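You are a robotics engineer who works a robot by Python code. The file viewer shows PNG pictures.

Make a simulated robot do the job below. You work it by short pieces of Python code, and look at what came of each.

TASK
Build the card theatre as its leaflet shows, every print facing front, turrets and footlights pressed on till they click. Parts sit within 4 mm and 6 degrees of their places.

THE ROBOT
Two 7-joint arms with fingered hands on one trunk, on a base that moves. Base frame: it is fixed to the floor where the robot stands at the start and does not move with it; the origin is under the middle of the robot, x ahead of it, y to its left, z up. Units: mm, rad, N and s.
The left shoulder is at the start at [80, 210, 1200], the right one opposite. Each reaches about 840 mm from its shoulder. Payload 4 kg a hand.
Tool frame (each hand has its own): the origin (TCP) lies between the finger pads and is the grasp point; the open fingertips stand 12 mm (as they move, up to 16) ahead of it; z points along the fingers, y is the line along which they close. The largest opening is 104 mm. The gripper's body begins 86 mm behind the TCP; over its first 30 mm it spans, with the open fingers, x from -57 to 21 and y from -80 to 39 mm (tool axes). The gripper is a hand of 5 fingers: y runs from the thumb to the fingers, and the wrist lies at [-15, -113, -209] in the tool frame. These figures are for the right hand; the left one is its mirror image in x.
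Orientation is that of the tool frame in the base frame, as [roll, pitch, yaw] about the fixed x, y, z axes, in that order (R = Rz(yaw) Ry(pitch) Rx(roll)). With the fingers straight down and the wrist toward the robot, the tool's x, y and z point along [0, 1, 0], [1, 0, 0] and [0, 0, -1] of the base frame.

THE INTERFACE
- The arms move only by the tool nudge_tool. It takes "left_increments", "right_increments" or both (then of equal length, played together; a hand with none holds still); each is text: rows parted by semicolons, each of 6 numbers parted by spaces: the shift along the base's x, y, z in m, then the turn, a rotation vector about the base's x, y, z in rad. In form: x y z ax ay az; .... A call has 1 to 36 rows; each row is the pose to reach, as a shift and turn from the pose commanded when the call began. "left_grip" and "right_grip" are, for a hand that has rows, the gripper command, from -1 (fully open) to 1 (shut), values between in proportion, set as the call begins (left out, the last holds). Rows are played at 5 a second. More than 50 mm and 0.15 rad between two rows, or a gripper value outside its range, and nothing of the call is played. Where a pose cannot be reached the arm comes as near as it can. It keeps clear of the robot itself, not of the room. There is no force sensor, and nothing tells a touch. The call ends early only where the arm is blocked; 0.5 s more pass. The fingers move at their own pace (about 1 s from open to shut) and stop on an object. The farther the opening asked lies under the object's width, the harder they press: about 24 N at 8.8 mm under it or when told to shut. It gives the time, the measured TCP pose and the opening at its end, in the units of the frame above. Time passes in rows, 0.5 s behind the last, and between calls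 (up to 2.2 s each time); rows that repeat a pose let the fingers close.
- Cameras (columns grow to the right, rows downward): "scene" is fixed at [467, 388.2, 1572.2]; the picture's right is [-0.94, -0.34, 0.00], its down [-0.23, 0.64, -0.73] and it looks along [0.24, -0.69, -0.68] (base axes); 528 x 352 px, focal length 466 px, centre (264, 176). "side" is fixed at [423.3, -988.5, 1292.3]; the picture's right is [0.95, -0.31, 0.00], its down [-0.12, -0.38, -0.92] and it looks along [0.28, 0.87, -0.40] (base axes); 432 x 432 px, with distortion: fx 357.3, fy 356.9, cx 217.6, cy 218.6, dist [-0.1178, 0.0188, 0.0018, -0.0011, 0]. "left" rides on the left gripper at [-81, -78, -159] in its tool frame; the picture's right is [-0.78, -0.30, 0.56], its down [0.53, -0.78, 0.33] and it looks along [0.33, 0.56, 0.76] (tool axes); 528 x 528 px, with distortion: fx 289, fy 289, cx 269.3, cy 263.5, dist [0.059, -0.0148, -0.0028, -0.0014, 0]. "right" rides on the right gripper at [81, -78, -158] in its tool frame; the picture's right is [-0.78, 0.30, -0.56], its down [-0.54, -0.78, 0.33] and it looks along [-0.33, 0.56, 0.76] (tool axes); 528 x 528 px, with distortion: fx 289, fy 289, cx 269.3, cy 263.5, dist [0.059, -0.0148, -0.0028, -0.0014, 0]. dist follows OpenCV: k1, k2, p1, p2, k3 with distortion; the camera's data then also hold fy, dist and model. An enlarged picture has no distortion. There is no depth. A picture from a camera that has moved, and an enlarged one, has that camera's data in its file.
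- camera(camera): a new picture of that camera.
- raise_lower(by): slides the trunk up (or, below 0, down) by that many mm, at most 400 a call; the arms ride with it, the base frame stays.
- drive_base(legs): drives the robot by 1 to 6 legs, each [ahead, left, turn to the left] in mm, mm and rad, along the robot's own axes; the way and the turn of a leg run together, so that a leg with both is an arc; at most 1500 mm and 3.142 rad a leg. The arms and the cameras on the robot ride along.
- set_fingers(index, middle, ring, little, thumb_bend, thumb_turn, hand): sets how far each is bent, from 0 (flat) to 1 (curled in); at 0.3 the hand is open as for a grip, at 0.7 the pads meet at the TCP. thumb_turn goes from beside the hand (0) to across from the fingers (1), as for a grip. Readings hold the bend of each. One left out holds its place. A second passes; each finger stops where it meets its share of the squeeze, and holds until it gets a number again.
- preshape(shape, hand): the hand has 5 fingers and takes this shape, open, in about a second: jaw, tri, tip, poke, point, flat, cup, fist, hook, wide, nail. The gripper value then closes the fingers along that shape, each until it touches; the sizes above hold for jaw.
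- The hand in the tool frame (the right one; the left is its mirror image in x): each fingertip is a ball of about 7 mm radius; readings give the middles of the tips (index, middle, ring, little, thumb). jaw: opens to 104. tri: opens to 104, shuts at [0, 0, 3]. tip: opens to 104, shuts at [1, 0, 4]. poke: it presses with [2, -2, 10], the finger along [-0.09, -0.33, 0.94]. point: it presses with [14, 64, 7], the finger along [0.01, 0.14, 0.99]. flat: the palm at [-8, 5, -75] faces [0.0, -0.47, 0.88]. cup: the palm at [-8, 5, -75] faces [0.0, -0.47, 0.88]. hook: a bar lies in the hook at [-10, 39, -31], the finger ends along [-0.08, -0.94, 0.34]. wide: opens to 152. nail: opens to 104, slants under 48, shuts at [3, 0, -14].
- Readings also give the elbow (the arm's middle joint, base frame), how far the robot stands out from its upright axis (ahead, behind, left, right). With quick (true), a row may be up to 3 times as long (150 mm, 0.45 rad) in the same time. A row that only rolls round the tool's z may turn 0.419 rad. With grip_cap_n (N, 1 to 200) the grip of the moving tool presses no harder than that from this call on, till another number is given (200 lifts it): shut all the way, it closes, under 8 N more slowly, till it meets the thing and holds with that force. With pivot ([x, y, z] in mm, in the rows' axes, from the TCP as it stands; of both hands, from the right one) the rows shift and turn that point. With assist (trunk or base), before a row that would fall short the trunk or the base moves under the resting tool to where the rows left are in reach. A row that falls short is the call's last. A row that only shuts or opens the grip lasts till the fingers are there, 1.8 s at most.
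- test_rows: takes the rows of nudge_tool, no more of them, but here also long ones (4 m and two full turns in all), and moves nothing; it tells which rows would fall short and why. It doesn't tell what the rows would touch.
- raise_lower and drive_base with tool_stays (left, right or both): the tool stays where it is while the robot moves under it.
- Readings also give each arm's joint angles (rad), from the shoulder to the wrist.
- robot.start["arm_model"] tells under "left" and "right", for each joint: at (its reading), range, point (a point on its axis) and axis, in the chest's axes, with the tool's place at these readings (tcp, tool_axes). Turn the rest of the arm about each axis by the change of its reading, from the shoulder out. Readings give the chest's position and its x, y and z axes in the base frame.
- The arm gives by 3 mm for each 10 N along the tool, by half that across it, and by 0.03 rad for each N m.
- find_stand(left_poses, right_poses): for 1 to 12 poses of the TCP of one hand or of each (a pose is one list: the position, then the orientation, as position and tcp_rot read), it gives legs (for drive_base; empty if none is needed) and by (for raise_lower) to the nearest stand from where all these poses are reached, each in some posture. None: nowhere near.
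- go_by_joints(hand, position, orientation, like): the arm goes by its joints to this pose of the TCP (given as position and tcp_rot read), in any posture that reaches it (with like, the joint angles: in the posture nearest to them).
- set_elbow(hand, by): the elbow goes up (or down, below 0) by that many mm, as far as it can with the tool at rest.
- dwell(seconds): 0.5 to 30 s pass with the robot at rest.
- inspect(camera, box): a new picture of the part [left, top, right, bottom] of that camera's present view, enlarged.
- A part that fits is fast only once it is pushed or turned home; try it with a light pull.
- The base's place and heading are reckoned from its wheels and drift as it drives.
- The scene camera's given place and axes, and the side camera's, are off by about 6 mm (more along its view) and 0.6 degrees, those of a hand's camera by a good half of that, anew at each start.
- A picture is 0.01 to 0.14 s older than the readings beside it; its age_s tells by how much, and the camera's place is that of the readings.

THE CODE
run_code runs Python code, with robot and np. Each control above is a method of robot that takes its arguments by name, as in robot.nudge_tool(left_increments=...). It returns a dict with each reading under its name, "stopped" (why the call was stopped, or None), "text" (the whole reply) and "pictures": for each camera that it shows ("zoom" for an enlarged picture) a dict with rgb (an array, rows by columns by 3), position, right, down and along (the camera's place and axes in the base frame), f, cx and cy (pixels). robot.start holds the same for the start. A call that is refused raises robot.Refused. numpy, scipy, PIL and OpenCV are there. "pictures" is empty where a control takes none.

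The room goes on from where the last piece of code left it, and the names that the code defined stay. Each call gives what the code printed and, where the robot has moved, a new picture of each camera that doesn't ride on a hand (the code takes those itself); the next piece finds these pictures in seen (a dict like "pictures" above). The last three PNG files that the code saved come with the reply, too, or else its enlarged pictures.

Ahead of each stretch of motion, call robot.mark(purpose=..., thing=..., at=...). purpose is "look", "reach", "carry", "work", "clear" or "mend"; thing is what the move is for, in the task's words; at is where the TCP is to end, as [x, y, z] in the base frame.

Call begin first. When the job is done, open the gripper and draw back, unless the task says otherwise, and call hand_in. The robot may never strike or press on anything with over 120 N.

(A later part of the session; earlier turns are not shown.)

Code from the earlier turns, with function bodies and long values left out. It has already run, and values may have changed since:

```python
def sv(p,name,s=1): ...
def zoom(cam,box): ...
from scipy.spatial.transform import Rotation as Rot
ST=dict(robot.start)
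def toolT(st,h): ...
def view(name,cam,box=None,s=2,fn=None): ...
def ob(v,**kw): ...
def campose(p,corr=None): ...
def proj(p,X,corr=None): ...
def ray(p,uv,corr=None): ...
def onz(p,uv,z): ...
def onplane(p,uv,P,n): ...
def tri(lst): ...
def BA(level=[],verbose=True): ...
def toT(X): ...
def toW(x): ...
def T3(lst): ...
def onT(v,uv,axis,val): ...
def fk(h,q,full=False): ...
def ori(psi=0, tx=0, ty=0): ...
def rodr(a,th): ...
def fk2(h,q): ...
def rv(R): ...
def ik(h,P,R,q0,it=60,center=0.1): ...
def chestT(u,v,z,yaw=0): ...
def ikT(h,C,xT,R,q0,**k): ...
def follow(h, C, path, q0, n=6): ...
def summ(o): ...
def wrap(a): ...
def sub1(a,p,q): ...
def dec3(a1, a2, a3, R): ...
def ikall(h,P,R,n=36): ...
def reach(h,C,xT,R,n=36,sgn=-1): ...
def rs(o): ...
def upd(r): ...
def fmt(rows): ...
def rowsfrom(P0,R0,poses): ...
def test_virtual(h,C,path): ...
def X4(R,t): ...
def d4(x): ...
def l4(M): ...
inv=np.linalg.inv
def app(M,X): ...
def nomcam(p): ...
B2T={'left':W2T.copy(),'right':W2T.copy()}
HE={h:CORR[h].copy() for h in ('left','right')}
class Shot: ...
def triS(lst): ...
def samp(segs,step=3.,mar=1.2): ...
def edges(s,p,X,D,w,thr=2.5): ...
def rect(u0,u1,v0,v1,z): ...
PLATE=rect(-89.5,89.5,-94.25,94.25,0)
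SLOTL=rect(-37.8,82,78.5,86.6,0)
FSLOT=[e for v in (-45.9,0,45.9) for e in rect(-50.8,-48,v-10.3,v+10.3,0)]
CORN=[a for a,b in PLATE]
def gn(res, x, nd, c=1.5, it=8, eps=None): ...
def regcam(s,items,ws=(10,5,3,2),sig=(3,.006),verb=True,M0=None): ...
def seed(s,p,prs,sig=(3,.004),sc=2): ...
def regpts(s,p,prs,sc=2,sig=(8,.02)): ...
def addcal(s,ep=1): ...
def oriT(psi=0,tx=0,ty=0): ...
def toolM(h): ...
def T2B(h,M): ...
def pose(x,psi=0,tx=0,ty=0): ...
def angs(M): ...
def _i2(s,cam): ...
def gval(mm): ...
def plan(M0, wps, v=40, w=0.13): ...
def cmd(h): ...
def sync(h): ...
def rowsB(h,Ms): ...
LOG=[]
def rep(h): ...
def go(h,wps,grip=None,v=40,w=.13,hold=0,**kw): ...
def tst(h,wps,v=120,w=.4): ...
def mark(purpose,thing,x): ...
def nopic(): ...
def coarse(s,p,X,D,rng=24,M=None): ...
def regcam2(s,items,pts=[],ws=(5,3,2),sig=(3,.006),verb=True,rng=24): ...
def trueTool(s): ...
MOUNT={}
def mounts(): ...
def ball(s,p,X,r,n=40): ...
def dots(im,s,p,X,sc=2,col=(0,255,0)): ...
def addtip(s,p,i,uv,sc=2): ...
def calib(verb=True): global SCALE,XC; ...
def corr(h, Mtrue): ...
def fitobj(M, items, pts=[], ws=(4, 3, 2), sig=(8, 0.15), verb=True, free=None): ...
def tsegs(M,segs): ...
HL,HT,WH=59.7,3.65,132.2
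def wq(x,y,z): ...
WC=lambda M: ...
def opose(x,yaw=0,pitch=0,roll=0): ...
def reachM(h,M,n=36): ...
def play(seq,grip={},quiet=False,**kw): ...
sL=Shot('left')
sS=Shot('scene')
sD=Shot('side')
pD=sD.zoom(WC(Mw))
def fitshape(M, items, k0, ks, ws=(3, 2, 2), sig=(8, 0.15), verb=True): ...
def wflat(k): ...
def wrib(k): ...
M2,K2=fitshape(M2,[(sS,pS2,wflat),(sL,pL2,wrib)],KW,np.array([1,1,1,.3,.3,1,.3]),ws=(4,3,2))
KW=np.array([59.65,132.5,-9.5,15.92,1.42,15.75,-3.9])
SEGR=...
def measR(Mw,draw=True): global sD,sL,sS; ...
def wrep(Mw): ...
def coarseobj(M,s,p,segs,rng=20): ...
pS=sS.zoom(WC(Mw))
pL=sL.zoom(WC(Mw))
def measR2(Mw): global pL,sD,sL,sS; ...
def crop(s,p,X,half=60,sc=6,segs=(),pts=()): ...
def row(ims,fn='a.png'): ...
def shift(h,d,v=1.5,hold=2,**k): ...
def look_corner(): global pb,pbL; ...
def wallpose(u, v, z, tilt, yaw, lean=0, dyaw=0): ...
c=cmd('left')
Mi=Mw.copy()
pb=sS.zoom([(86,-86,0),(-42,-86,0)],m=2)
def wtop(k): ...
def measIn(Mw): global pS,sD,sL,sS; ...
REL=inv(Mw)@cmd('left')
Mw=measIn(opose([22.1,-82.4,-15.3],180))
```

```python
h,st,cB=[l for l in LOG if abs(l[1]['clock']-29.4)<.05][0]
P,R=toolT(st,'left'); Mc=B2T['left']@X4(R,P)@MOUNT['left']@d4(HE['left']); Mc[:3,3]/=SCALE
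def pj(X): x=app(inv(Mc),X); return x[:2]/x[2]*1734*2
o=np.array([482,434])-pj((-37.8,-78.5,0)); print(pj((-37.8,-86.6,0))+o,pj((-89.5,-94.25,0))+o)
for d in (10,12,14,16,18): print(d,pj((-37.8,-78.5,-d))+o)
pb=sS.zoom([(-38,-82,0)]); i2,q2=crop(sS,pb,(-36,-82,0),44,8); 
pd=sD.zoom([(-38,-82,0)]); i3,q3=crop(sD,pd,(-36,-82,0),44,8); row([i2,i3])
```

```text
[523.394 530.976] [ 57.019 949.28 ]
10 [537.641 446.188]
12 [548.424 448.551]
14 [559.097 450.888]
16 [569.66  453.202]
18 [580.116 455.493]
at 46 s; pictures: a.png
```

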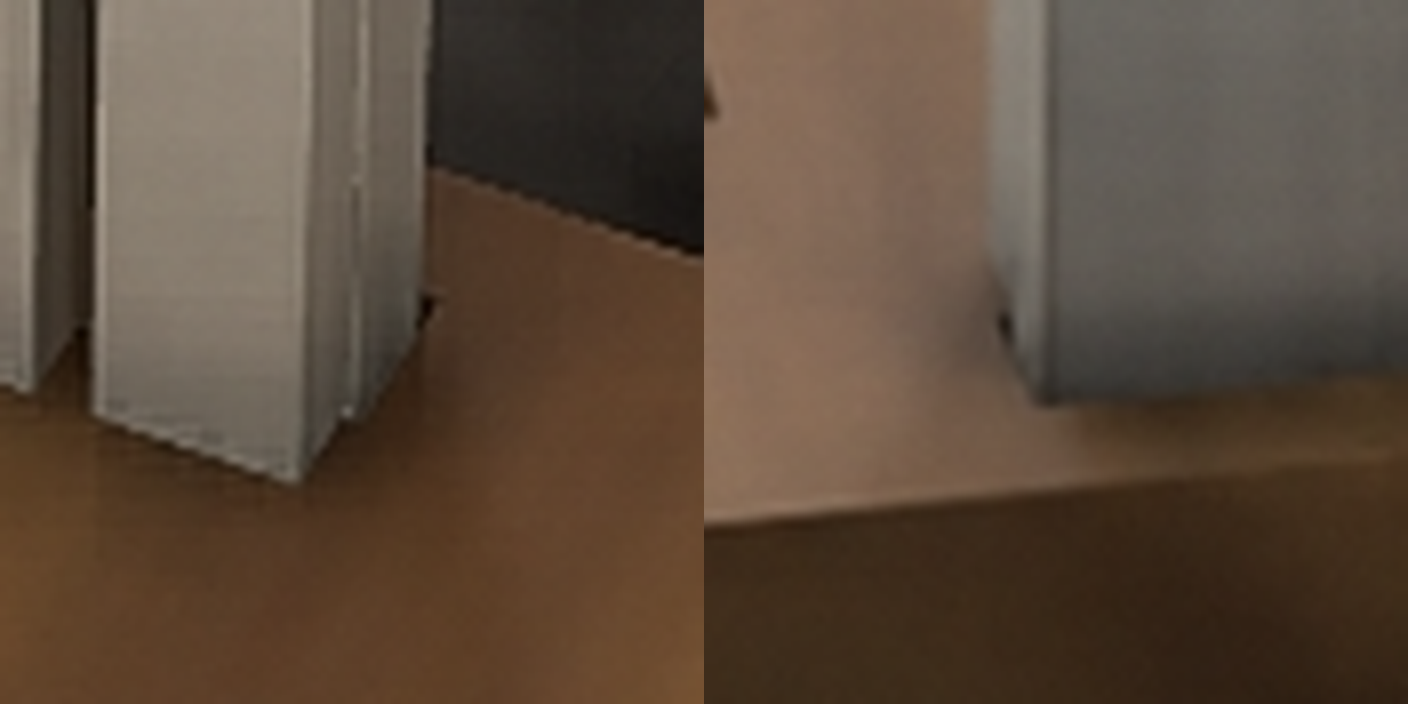

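```python
print('rib corner',sS.on(q2,(298,485),0,-37.5,8),'plate corner',sS.on(q2,(357,420),0,-37.6,8),'rib at plate',sS.on(q2,(345,410),0,-37.5,8))
pt=sS.zoom([(-38,-82,118)]); pd=sD.zoom([(-38,-82,118)])
pts=[(-37.5,-85.95,z) for z in (116.7,120.7)]
i2,q2b=crop(sS,pt,(-37,-82,118),44,8,pts=pts); i3,q3b=crop(sD,pd,(-37,-82,118),44,8,pts=pts); row([i2,i3])
```

```text
rib corner [-37.5   -72.728   0.698] plate corner [-37.6   -79.068  -0.956] rib at plate [-37.5   -77.882   0.784]
at 46 s; pictures: a.png
```

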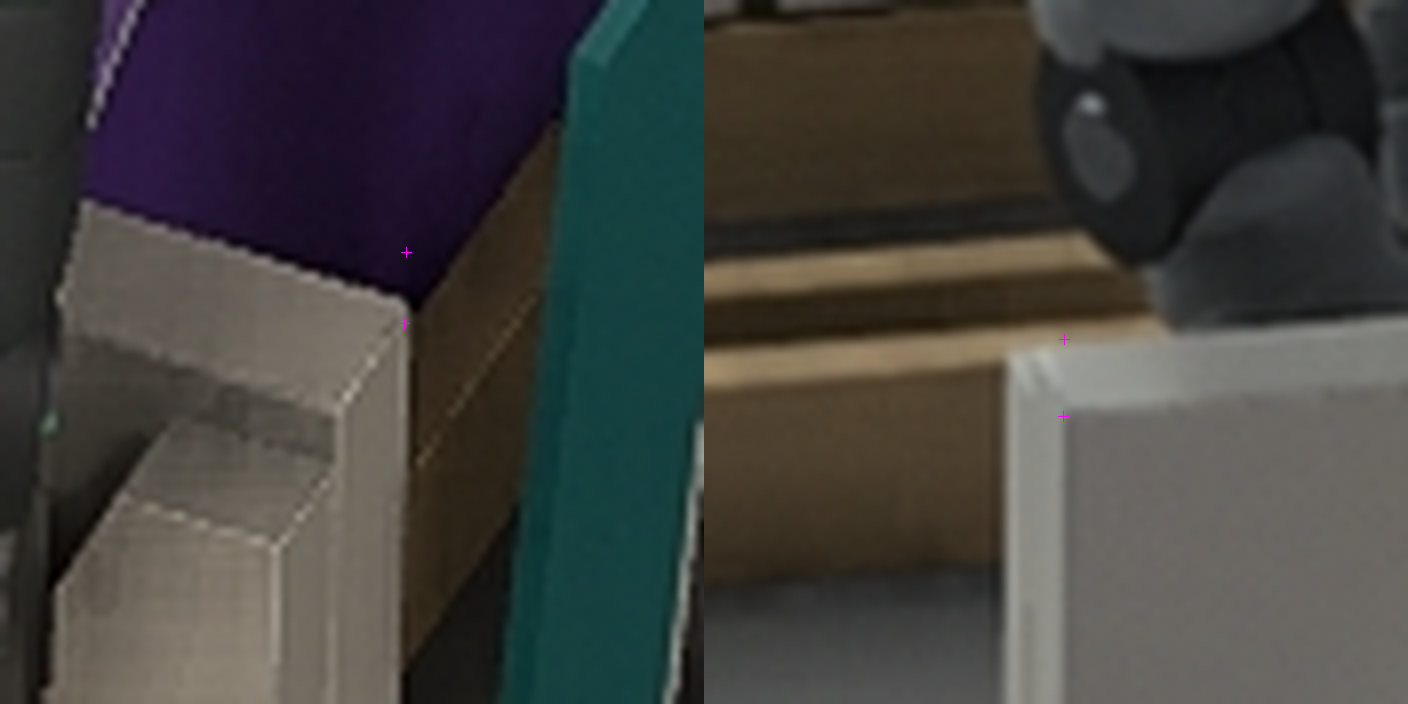

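```python
WR=opose([22.15,-82.35,-15.2],180)
c=cmd('left'); a=c.copy(); a[2,3]+=1.5; b=c.copy(); b[2,3]+=52
w2=[(b,25),pose([80,-10,165],40),pose([90,90,170],-15),pose([40,220,165],-75),(pose([10.2,248,135],-90),25)]
if tst('left',w2,v=40,w=.13):
    mark('clear','right side wall',b[:3,3])
    go('left',[a],grip=gval(34),hold=1,quiet=True)
    mark('reach','second side wall',[10.2,248,91])
    go('left',w2,hold=1)
    sL=Shot('left'); sv(sL.full,'a.png',2)
```

```text
27 every row is in reach
left t 53.0 at [ 11.1 249.6 132.8] [-90.   -0.2  -0.2] read-cmd [ 0.9  1.6 -2.2] [-0.2   0.24  0.04] gap 31.6 q [-0.4   1.15  1.7   1.48 -0.87 -2.01 -2.67]
at 53 s; pictures: scene, side, a.png
```

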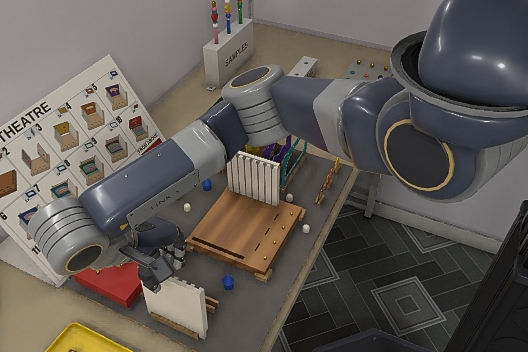

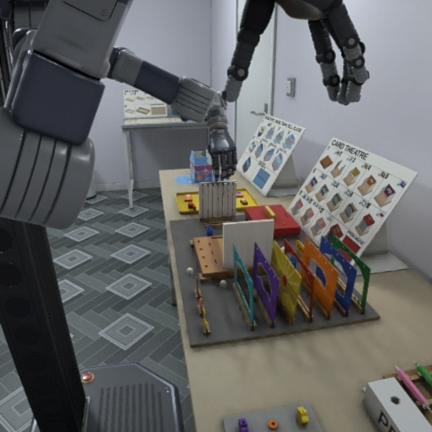

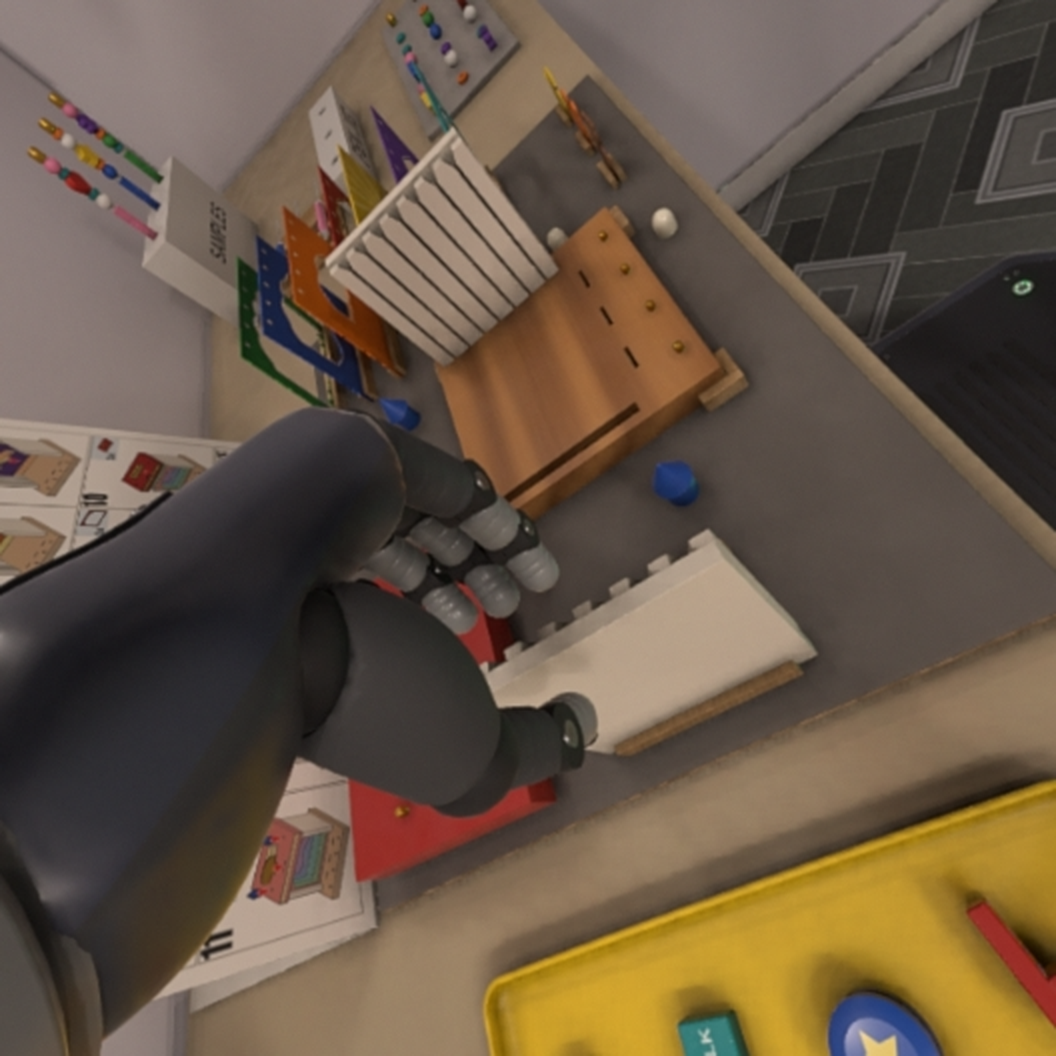

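```python
print(app(B2T['left'],ST['left_elbow']))
p=sL.zoom(CORN+[(-38,-82,117)]); segs=[PLATE[3],((-89.5,94.25,0),(60,94.25,0)),SLOTL[3],((-37.8,78.5,0),(60,78.5,0)),((-37.8,86.6,0),(60,86.6,0))]+FSLOT
p2=sL.zoom(WC(M2))
regcam2(sL,[(p,segs),(p2,tsegs(M2,[wflat(KW)[3]]))],sig=(1.5,.003)); addcal(sL); calib()
Mt=trueTool(sL); print('true',Mt[:3,3],angs(Mt),'cmd',cmd('left')[:3,3]); f=corr('left',Mt)
sL.draw(p,segs+tsegs(WR,wrib(KW)),'a.png',1.5)
REL=inv(opose([10.2,251,-21]))@f(pose([10.2,247.5,91],-90))
wp=[(f(pose([10.2,246.5,120],-90)),20),(f(pose([10.2,247.5,91],-90)),20),(opose([10.2,251,0])@REL,12),(opose([10.2,245,35])@REL,25),opose([20,130,38])@REL,(wallpose(-34.5,85,14,4,0,4)@REL,30),(wallpose(-34.5,85,7,5,0,6)@REL,8)]
tst('left',wp,v=40,w=.13)
```

```text
[-79.914  88.822 382.7  ]
left reg n 269 inl 267 med 0.21 shift [-0.33  1.21  1.34] [-0.11  0.18 -0.12] []
D0 [-4.  -1.2  5. ] -0.02 drift [-4.4  5.7 -0.2] 0.07 scale 1.008 ('left', array([ 0.7, -1.4,  8. ]), array([-0.09,  0.38, -0.33])) ('right', array([-0.2,  0.8, -3.7]), array([0.01, 0.26, 0.05]))
chi [2.7 1.7 2.1 2.5 2.9 2.3 0.6 2.7]
true [  9.966 251.011 133.378] [-89.84   -0.159  -0.293] cmd [ 10.008 248.573 134.93 ]
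13 every row is in reach
at 53 s; pictures: scene, side, a.png
```

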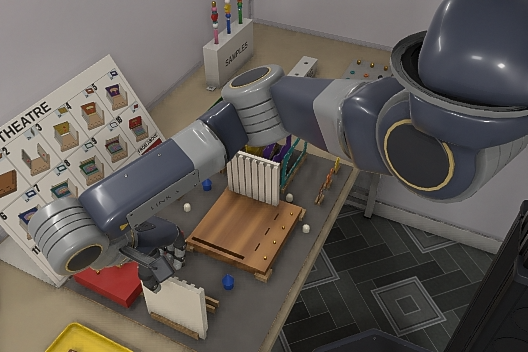

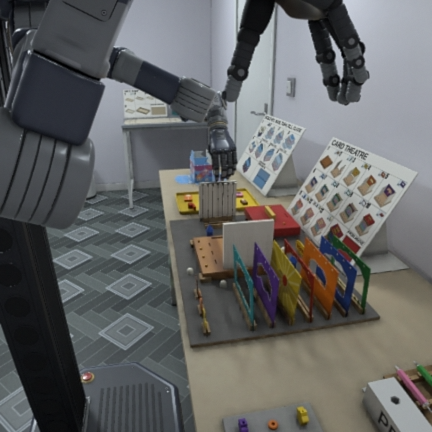

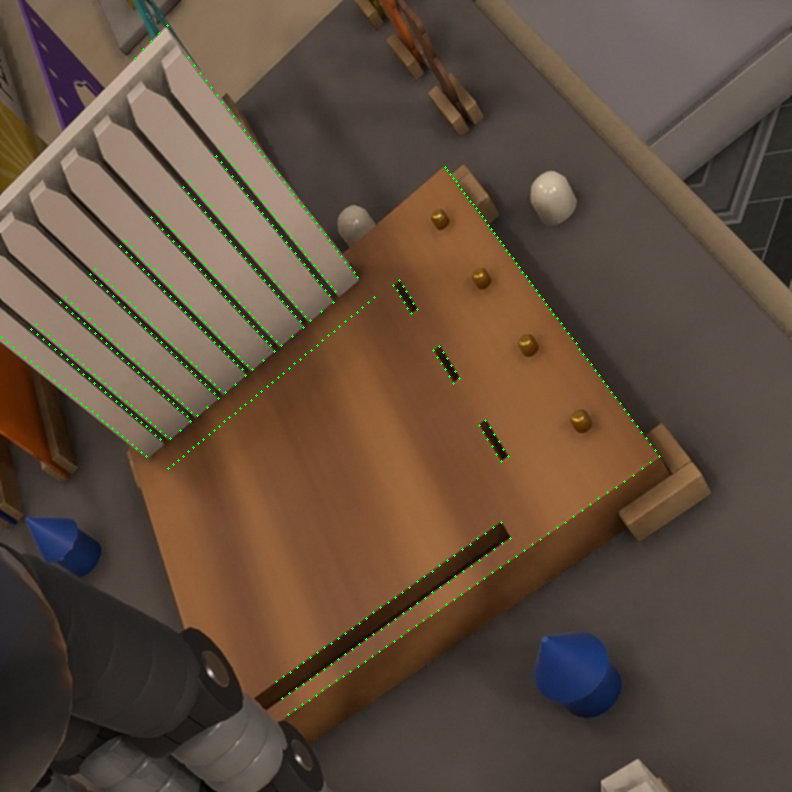

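```python
go('left',wp[:2],quiet=True)
go('left',[wp[1][0]],grip=1.0,grip_cap_n=9); print(ST['left_fingertips'])
mark('carry','second side wall to the left slot',(opose([22.1,82.6,-15.2])@REL)[:3,3])
go('left',wp[2:],hold=2); print(ST['left_fingertips'])
sL=Shot('left'); sv(sL.full,'a.png',2)
```

```text
left t 55.4 at [ 11.9 244.6  92. ] [-89.8   0.    0.1] read-cmd [ 1.7 -0.5 -0.5] [-0.12  0.19  0.31] gap 6.1 q [-0.4   1.08  1.74  1.41 -0.8  -1.92 -2.66]
[[-6.0, 8.0, 4.1], [10.9, 10.9, 3.7], [29.0, 7.5, 1.0], [42.0, 7.8, -12.5], [0.5, -17.1, 3.7]]
left t 58.2 at [ 16.   67.8 122.9] [-89.    6.    5.1] read-cmd [ 0.9  0.4 -1.1] [-0.18  0.18  0.67] gap 4.3 q [-1.    1.37  1.96  1.66 -0.87 -1.55 -2.43]
[[-7.0, 9.7, 4.9], [11.3, 9.1, 3.6], [26.6, 5.7, 1.3], [42.9, 5.0, -12.7], [-1.4, -15.7, 3.5]]
at 58 s; pictures: scene, side, a.png
```

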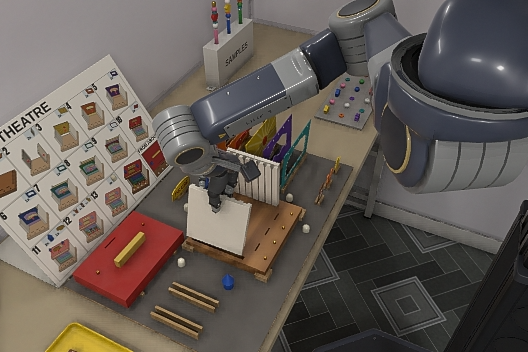

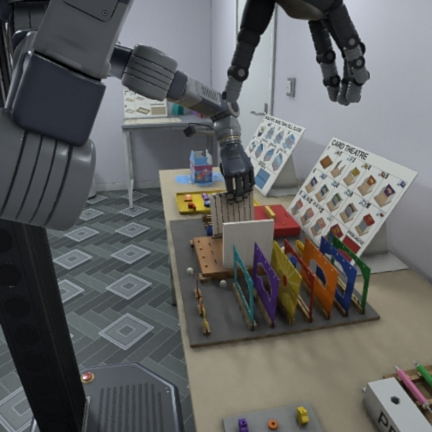

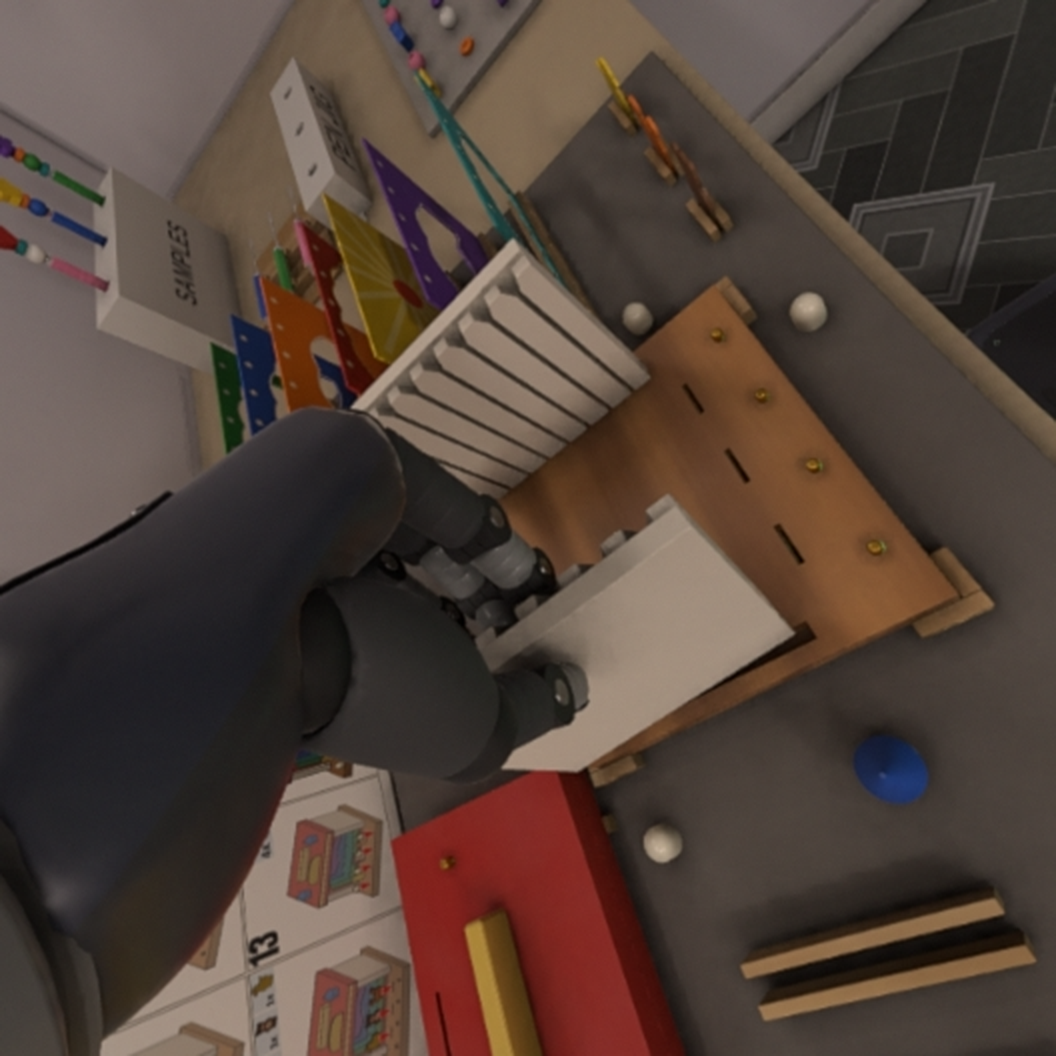

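```python
SEGL=[PLATE[3],((-89.5,94.25,0),(60,94.25,0)),((-89.5,-94.25,0),(-45,-94.25,0))]+FSLOT
def wrib2(k): return [((g*k[3]+e,k[2],75),(g*k[3]+e,k[2],115)) for g in (-3,-2,2,3) for e in (-k[4],k[4])]+[((x*k[0],k[2],75),(x*k[0],k[2],126)) for x in (-1,1)]
def measL(Mw,pts=None,draw=False):
    global sL,sS,sD,pL,pS,pD
    sL=Shot('left'); p=sL.zoom([(-89.5,94,0),(-89.5,-94,0),(70,94,0)])
    regcam2(sL,[(p,SEGL)],sig=(1.5,.003),rng=12,verb=False)
    if pts: Mw=fitobj(Mw,[],pts=[(sL,sL.full,X,uv) for X,uv in pts])
    sS=Shot('scene'); sD=Shot('side'); pL=sL.zoom(WC(Mw)); pS=sS.zoom(WC(Mw),m=8); pD=sD.zoom(WC(Mw),m=8)
    Mw=fitobj(Mw,[(sL,pL,wflat(KW)),(sS,pS,wflat(KW))],ws=(12,8,5,3),verb=False)
    Mw=fitobj(Mw,[(sL,pL,wflat(KW)),(sS,pS,wflat(KW)),(sD,pD,wrib2(KW))],ws=(3,2,2))
    print('  in hand',Rot.from_matrix((inv(Mw)@trueTool(sL)@inv(X4(oriT(-90),[0,0,0])))[:3,:3]).as_euler('ZYX',degrees=True).round(2))
    if draw: row([sL.draw(pL,tsegs(Mw,wflat(KW)),None,1.4),sS.draw(pS,tsegs(Mw,wflat(KW)),None,2)])
    return Mw
k=KW
Mw=measL(cmd('left')@inv(REL),[((-k[0],HT,0),(795,634)),((k[0],HT,0),(580,771)),((-k[0],HT,k[1]),(695,520))],True); wrep(Mw)
```

```text
fit [] [ 0.2 -0.1 -0.2  0.1 -0.   0. ] pos [27.78 83.93  7.84] zyx [ 6.41 -7.4   6.34]
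fit ['left 95/154', 'scene 137/179', 'side 159/167'] [] pos [27.69 84.04  9.73] zyx [ 6.73 -7.47  5.6 ]
  in hand [-6.54  1.87 -0.2 ]
  corner flat [-31.52  80.71   2.33] inner [-30.54  73.26   1.6 ]
  corner flat [85.95 94.56 17.84] inner [86.93 87.11 17.11]
at 58 s; pictures: a.png
```

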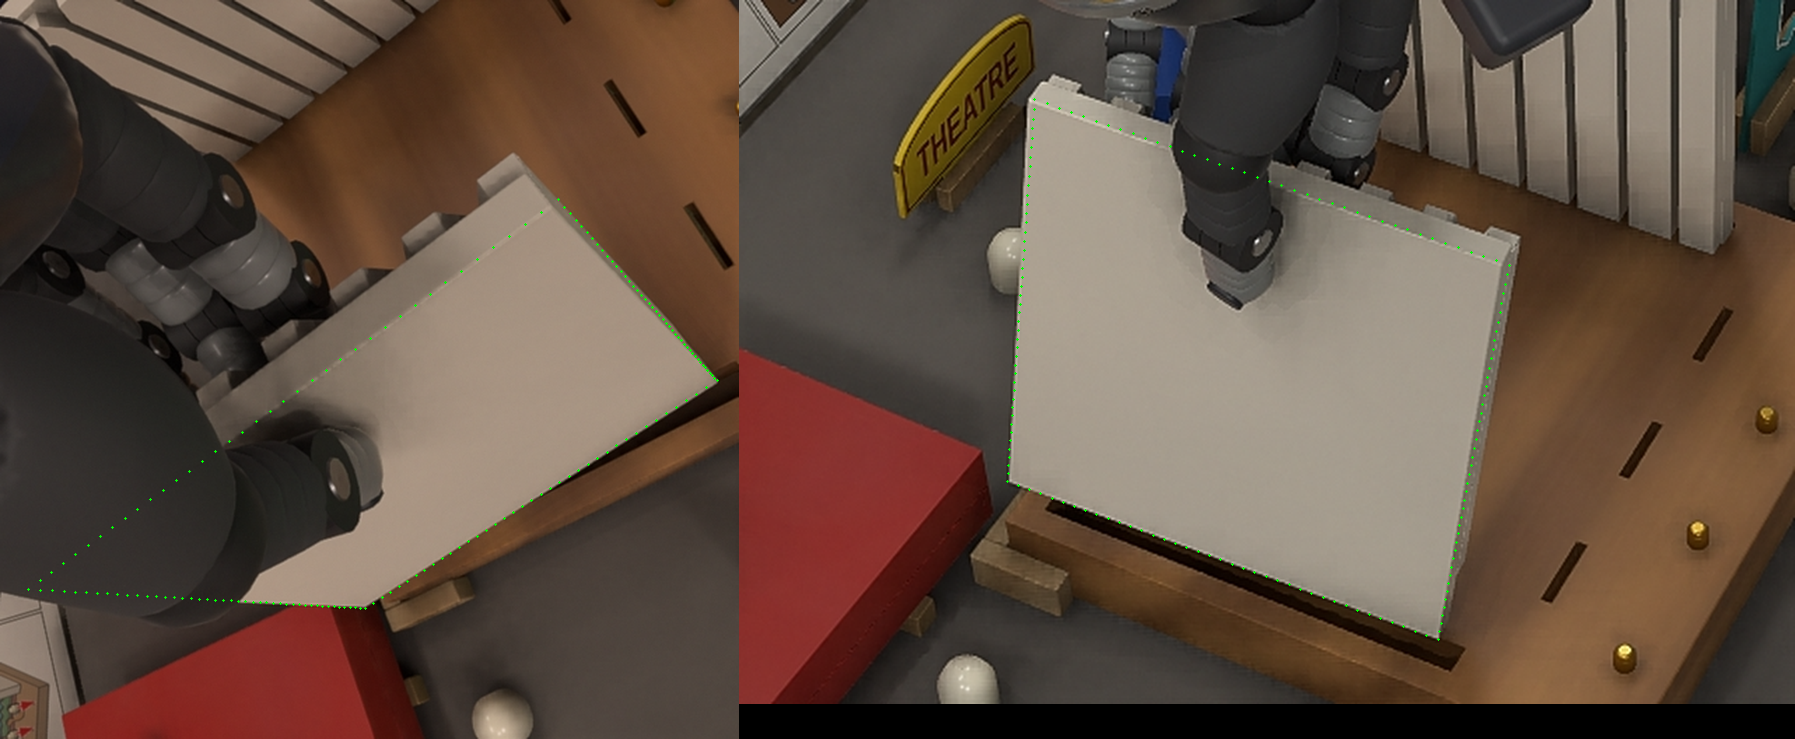

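```python
REL=inv(Mw)@cmd('left')
go('left',[wallpose(-34.5,84.3,2.8,5.5,0,6)@REL],v=3,w=.03,hold=3); print(ST['left_fingertips'])
Mw=measL(cmd('left')@inv(REL),None,False); wrep(Mw)
def look_cornerL():
    pbL=sL.zoom([(-30,86,0)]); pb=sS.zoom([(-38,82,0)])
    pts=[app(Mw,(-KW[0],HT,0)),app(Mw,(-KW[0],KW[6],0)),(-37.8,86.6,0),(-37.8,78.5,0)]
    i1,q1=crop(sL,pbL,(-32,86,0),70,4,pts=pts); i2,q2=crop(sS,pb,(-34,82,0),46,6,pts=pts); row([i1,i2])
look_cornerL()
```

```text
left t 60.1 at [ 15.9  69.  121.4] [-96.3   6.2   3. ] read-cmd [ 1.5  0.4 -1.9] [-0.08  0.26  0.21] gap 4.2 q [-0.97  1.34  1.92  1.59 -0.93 -1.62 -2.47]
[[-6.4, 8.7, 4.9], [11.3, 9.1, 3.6], [27.8, 5.9, 1.5], [42.0, 4.4, -11.7], [0.3, -14.3, 4.8]]
fit ['left 119/141', 'scene 182/191', 'side 154/162'] [] pos [25.65 85.    9.64] zyx [-1.22 -5.3   5.54]
  in hand [-5.63  1.72  0.4 ]
  corner flat [-33.68  89.9    4.48] inner [-33.78  82.39   3.75]
  corner flat [85.08 87.37 15.5 ] inner [84.99 79.86 14.77]
at 60 s; pictures: scene, side, a.png
```

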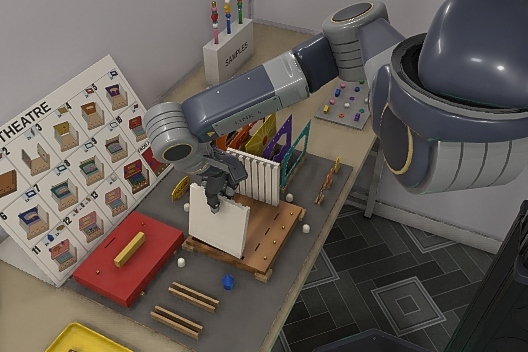

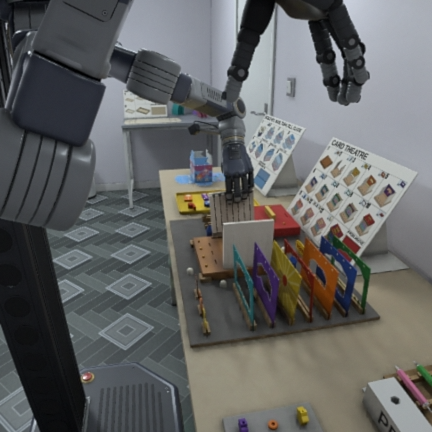

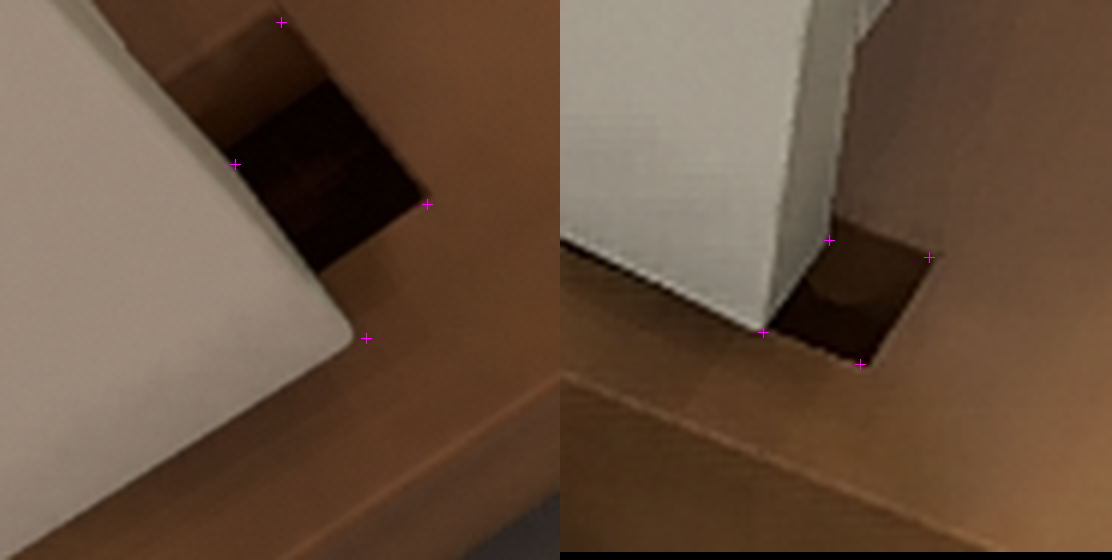

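```python
REL=inv(Mw)@cmd('left')
mark('work','second side wall into the left slot',(opose([22.1,82.6,-15.2])@REL)[:3,3])
go('left',[wallpose(-34.3,84.2,0.0,5.5,0,6)@REL],v=1.5,w=.02,hold=2)
Mw=measL(cmd('left')@inv(REL),None,False); wrep(Mw); look_cornerL()
```

```text
left t 61.6 at [ 14.4  68.1 117.9] [-94.8   6.6   3.2] read-cmd [ 0.6  1.4 -1.2] [-0.17  0.24  0.4 ] gap 4.1 q [-0.98  1.34  1.93  1.6  -0.91 -1.59 -2.45]
fit ['left 121/138', 'scene 174/192', 'side 153/160'] [] pos [24.82 83.49  6.19] zyx [-0.72 -5.3   5.65]
  in hand [-4.66  1.63  0.78]
  corner flat [-34.56  87.86   1.04] inner [-34.59  80.35   0.3 ]
  corner flat [84.22 86.38 12.06] inner [84.19 78.86 11.32]
at 62 s; pictures: scene, side, a.png
```

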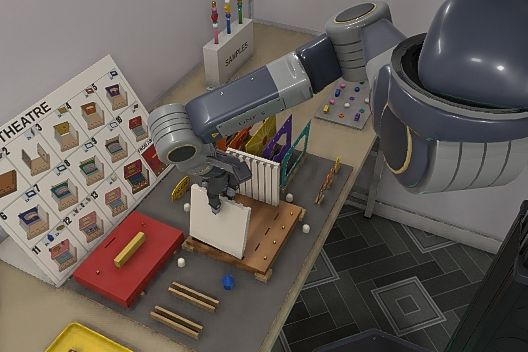

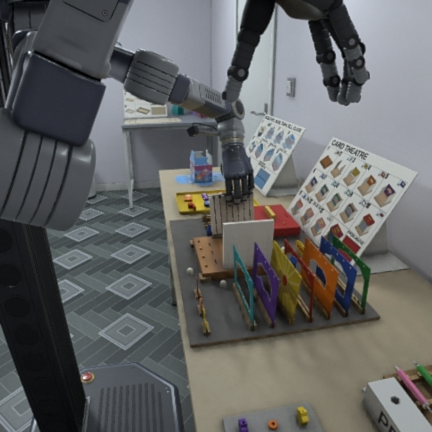

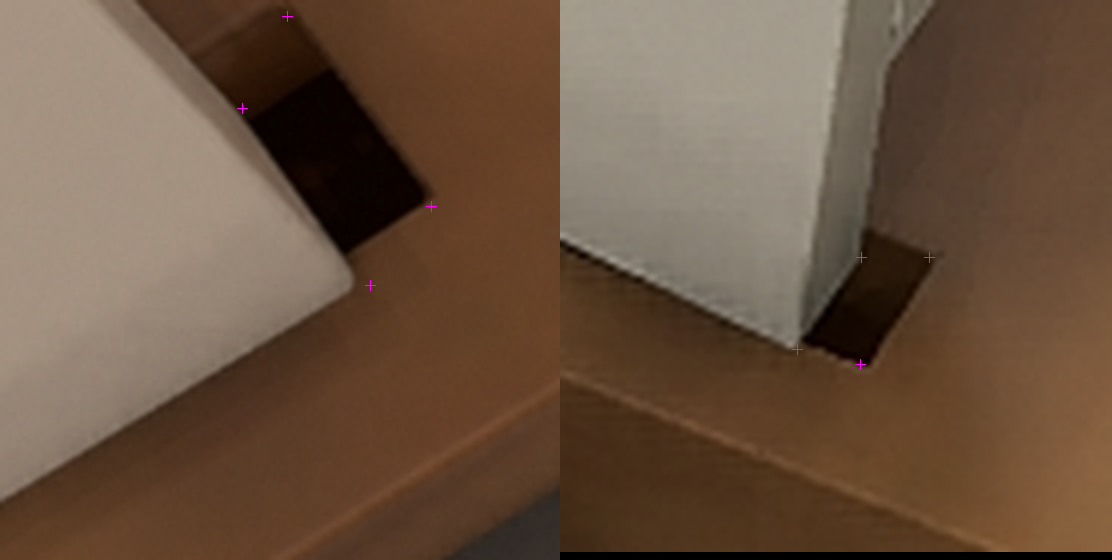

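```python
REL=inv(Mw)@cmd('left')
go('left',[(wallpose(-34.4,84.0,-0.5,5.4,0,6)@REL,.8),(wallpose(-34.4,80.8,-0.8,5.4,0,6)@REL,.9),(wallpose(-34.4,80.8,-3.2,5.4,0,5)@REL,1)],w=.015,hold=1)
Mw=measL(cmd('left')@inv(REL),None,False); wrep(Mw); look_cornerL()
```

```text
left t 63.7 at [ 15.3  65.1 114.1] [-94.4   6.    3.5] read-cmd [ 1.3 -0.2 -1.4] [-0.17  0.11  0.16] gap 4.0 q [-0.98  1.33  1.94  1.6  -0.89 -1.59 -2.46]
fit ['left 134/147', 'scene 176/192', 'side 146/161'] [] pos [25.37 82.75  2.89] zyx [ 0.02 -5.52  6.16]
  in hand [-4.94  1.39 -0.39]
  corner flat [-34.04  86.36  -2.47] inner [-33.96  78.85  -3.27]
  corner flat [84.7  86.39  9.02] inner [84.78 78.89  8.21]
at 64 s; pictures: scene, side, a.png
```

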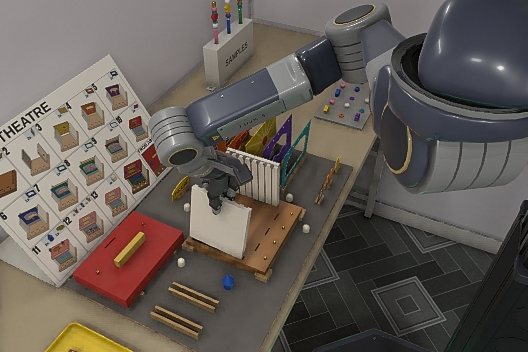

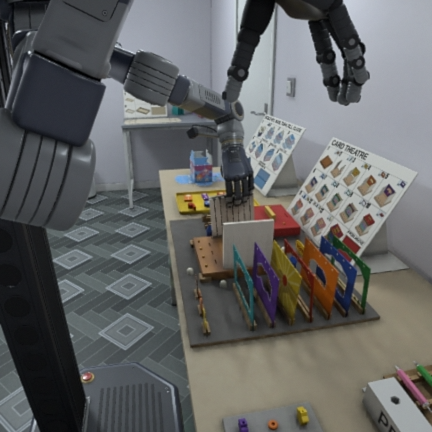

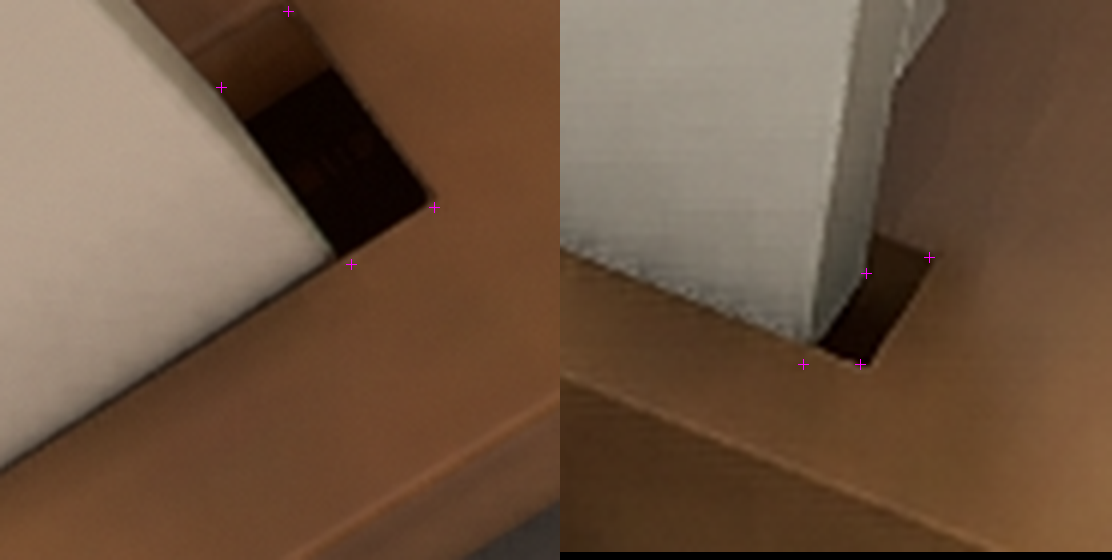

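```python
REL=inv(Mw)@cmd('left')
go('left',[(wallpose(-38.7,82.6,-3.4,5,0,3.5,-.2)@REL,2),(wallpose(-38.7,82.6,-3.7,0,0,2,-.3)@REL,2),(wallpose(-38.2,82.6,-7,0,0,.5,-.2)@REL,2)],w=.02)
Mw=measL(opose([22.1,82.6,-5]),None,True); wrep(Mw)
```

```text
left t 66.6 at [ 21.2  78.1 106.9] [-95.    0.   -1.6] read-cmd [ 0.2  1.8 -0.5] [-0.02  0.13  0.32] gap 4.0 q [-0.82  1.31  1.95  1.46 -0.93 -1.69 -2.45]
fit ['left 132/156', 'scene 142/161', 'side 155/163'] [] pos [21.7  82.22 -1.67] zyx [ 0.11 -0.35 -0.54]
  in hand [-5.24  2.19  0.95]
  corner flat [-37.96  85.76  -2.06] inner [-37.94  78.21  -1.99]
  corner flat [81.34 85.99 -1.34] inner [81.36 78.44 -1.27]
at 67 s; pictures: scene, side, a.png
```

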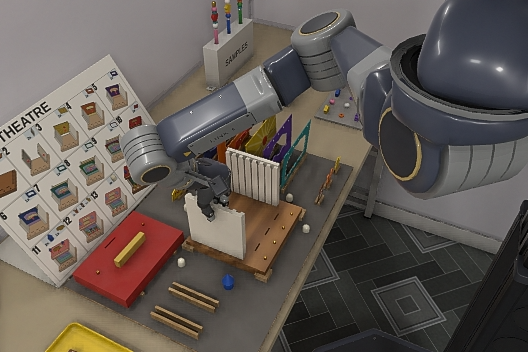

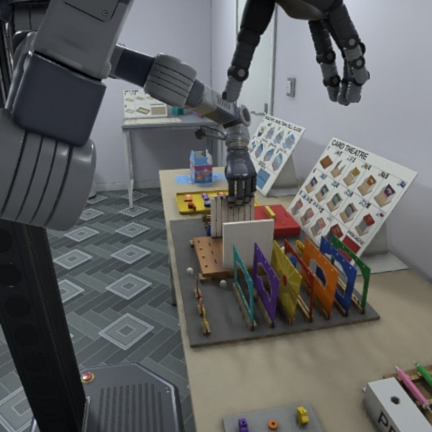

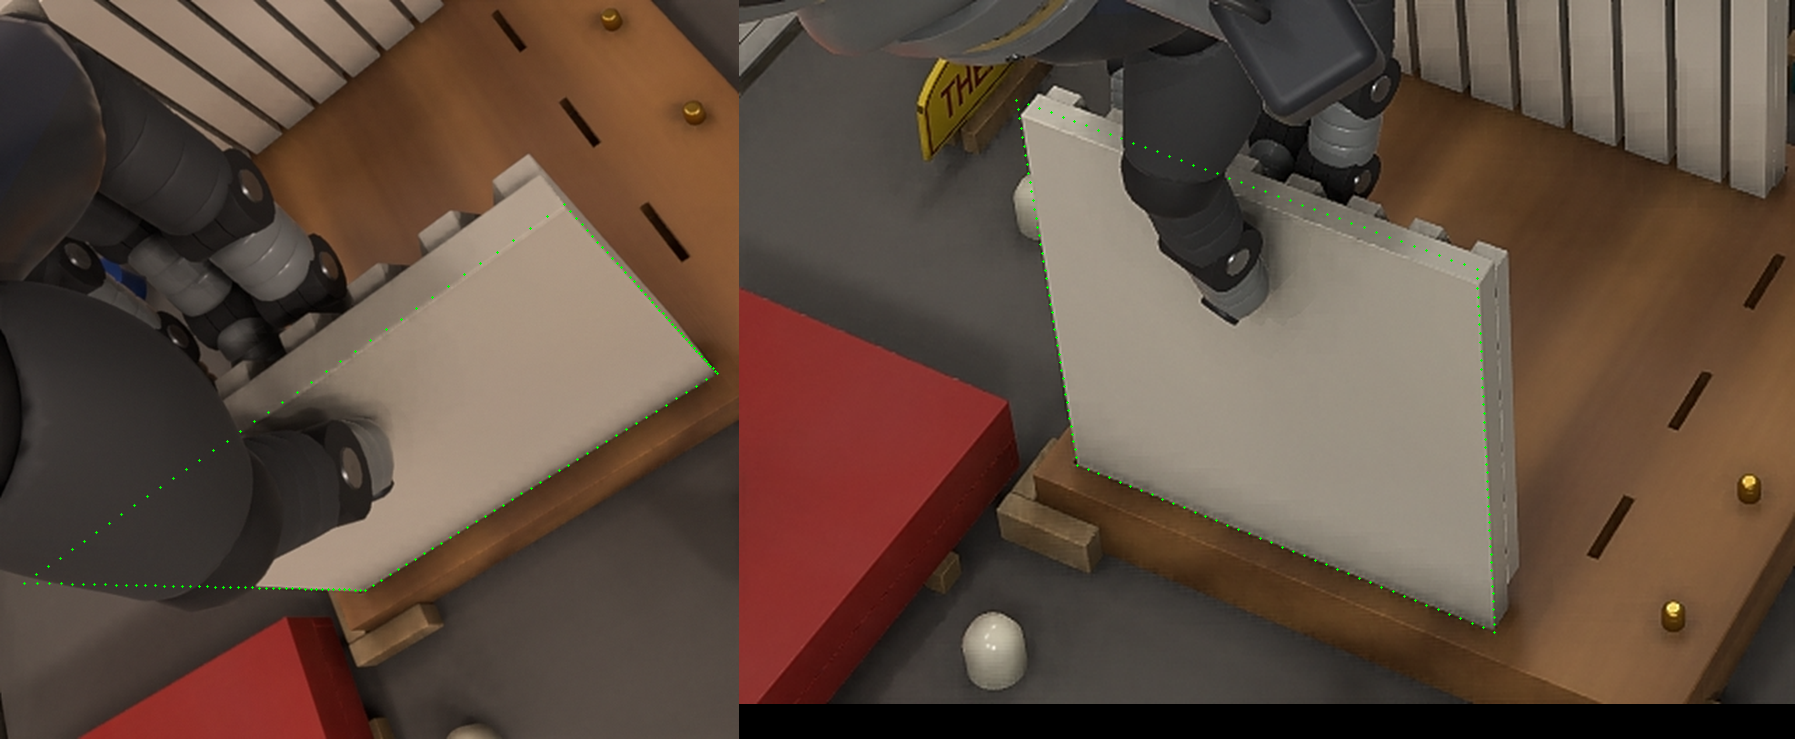

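```python
c=cmd('left'); c[:3,3]+=[0.6,-0.3,-11]
go('left',[c],v=2.2,hold=1,grip_cap_n=14)
sS=Shot('scene'); sD=Shot('side')
pt=sS.zoom([(-38,82,118)]); pd=sD.zoom([(-38,82,118)]); pb=sS.zoom([(82,82,118)])
pts=[(u,v,117.3) for u in (-37.5,81.8) for v in (86.2,78.6)]
row([crop(sS,pt,(-37,82,118),44,5,pts=pts)[0],crop(sD,pd,(-37,82,118),44,5,pts=pts)[0],crop(sS,pb,(82,82,118),44,5,pts=pts)[0]])
```

```text
left t 68.3 at [22.2 77.9 96.6] [-95.    0.   -1.6] read-cmd [0.6 2.  0.2] [-0.02  0.13  0.32] gap 4.1 q [-0.81  1.29  1.96  1.44 -0.92 -1.68 -2.45]
at 68 s; pictures: scene, side, a.png
```

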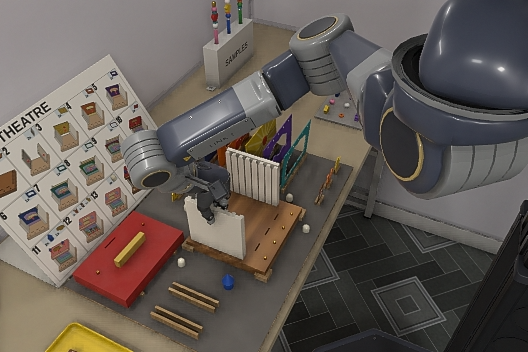

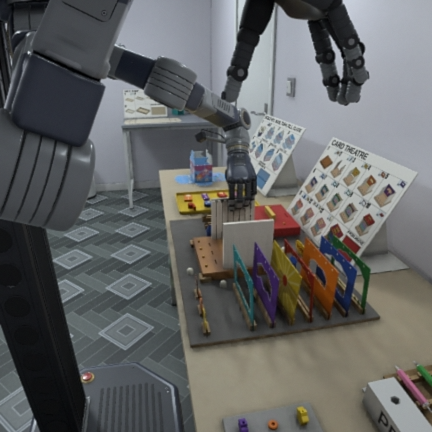

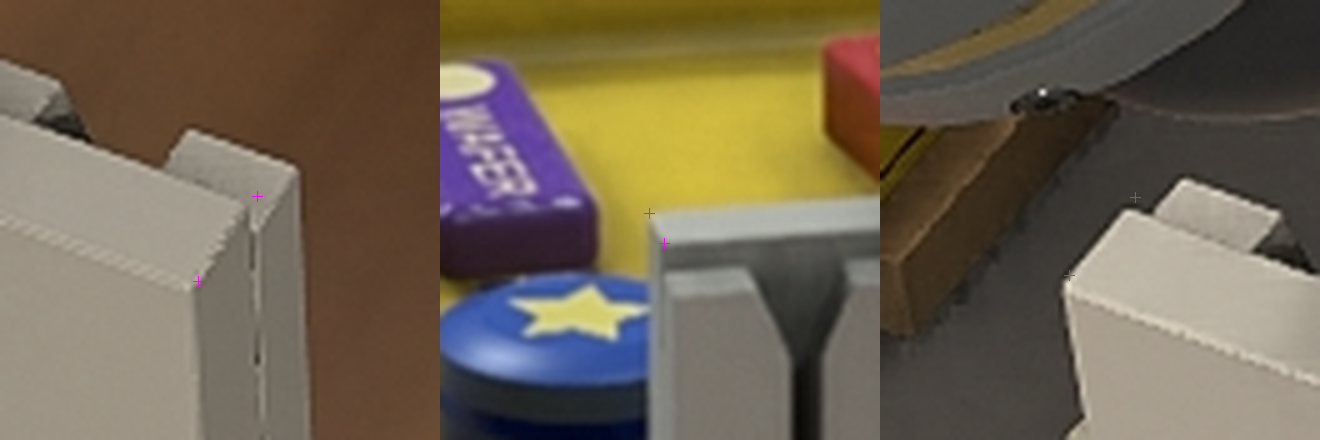

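```python
WL=opose([22.15,82.55,-15.2],0)
c=cmd('left'); a=c.copy(); a[2,3]+=1; b=c.copy(); b[2,3]+=50
mark('clear','left side wall',[40,380,140])
go('left',[a],grip=gval(34),hold=1,quiet=True)
wl=[(b,25),pose([30,200,170],-60),pose([30,380,140],0)]
if tst('left',wl,v=40,w=.13): go('left',wl)
print('elbow',app(B2T['left'],ST['left_elbow']))
mark('reach','yellow card',[63,-208.6,88])
r=upd(robot.preshape(shape='tri',hand='right')); print(ST['right_fingertips'],ST['right_bend'],ST['right_finger_gap'])
print('bottoms',[ (c,onT('D0c',uv,1,-285.7)) for c,uv in [('purple',(75,980)),('yellow',(246,957)),('red',(418,935)),('orange',(581,912)),('blue',(745,889)),('green',(904,868))]],onT('D0b',(681,985),1,-285.7))
print('top bars',[(c,onT('R0b',uv,0,u)) for c,u,uv in [('red',91,(700,350)),('teal',-26,(553,540)),('green',212,(810,219)),('blue',181,(783,255))]])
```

```text
16 every row is in reach
left t 73.0 at [ 30.8 383.  140.2] [ 0.4 -0.3 -0.3] read-cmd [0.8 3.  0.2] [-0.28 -0.31  0.36] gap 34.3 q [-0.23  1.41  2.04  1.79 -0.61 -1.3  -1.89]
elbow [-45.048 126.05  465.456]
[[8.3, 58.3, 3.5], [-8.5, 59.2, 4.1], [-25.6, -7.5, -52.6], [-36.3, -9.0, -55.5], [-0.1, -58.9, 1.3]] [0.31, 0.3, 0.94, 0.92, 0.3, 0.97] 102.1
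bottoms [('purple', array([  19.1, -285.7,  -18.6])), ('yellow', array([  58.5, -285.7,  -18.6])), ('red', array([  98.8, -285.7,  -19. ])), ('orange', array([ 137.8, -285.7,  -18.7])), ('blue', array([ 177.7, -285.7,  -18.4])), ('green', array([ 217.2, -285.7,  -18.5]))] [ -20.4 -285.7  -18.9]
top bars [('red', array([  91. , -208.2,   81. ])), ('teal', array([ -26. , -210.9,   71.9])), ('green', array([ 212. , -209. ,   77.3])), ('blue', array([ 181. , -209.8,   76.1]))]
at 74 s; pictures: scene, side
```

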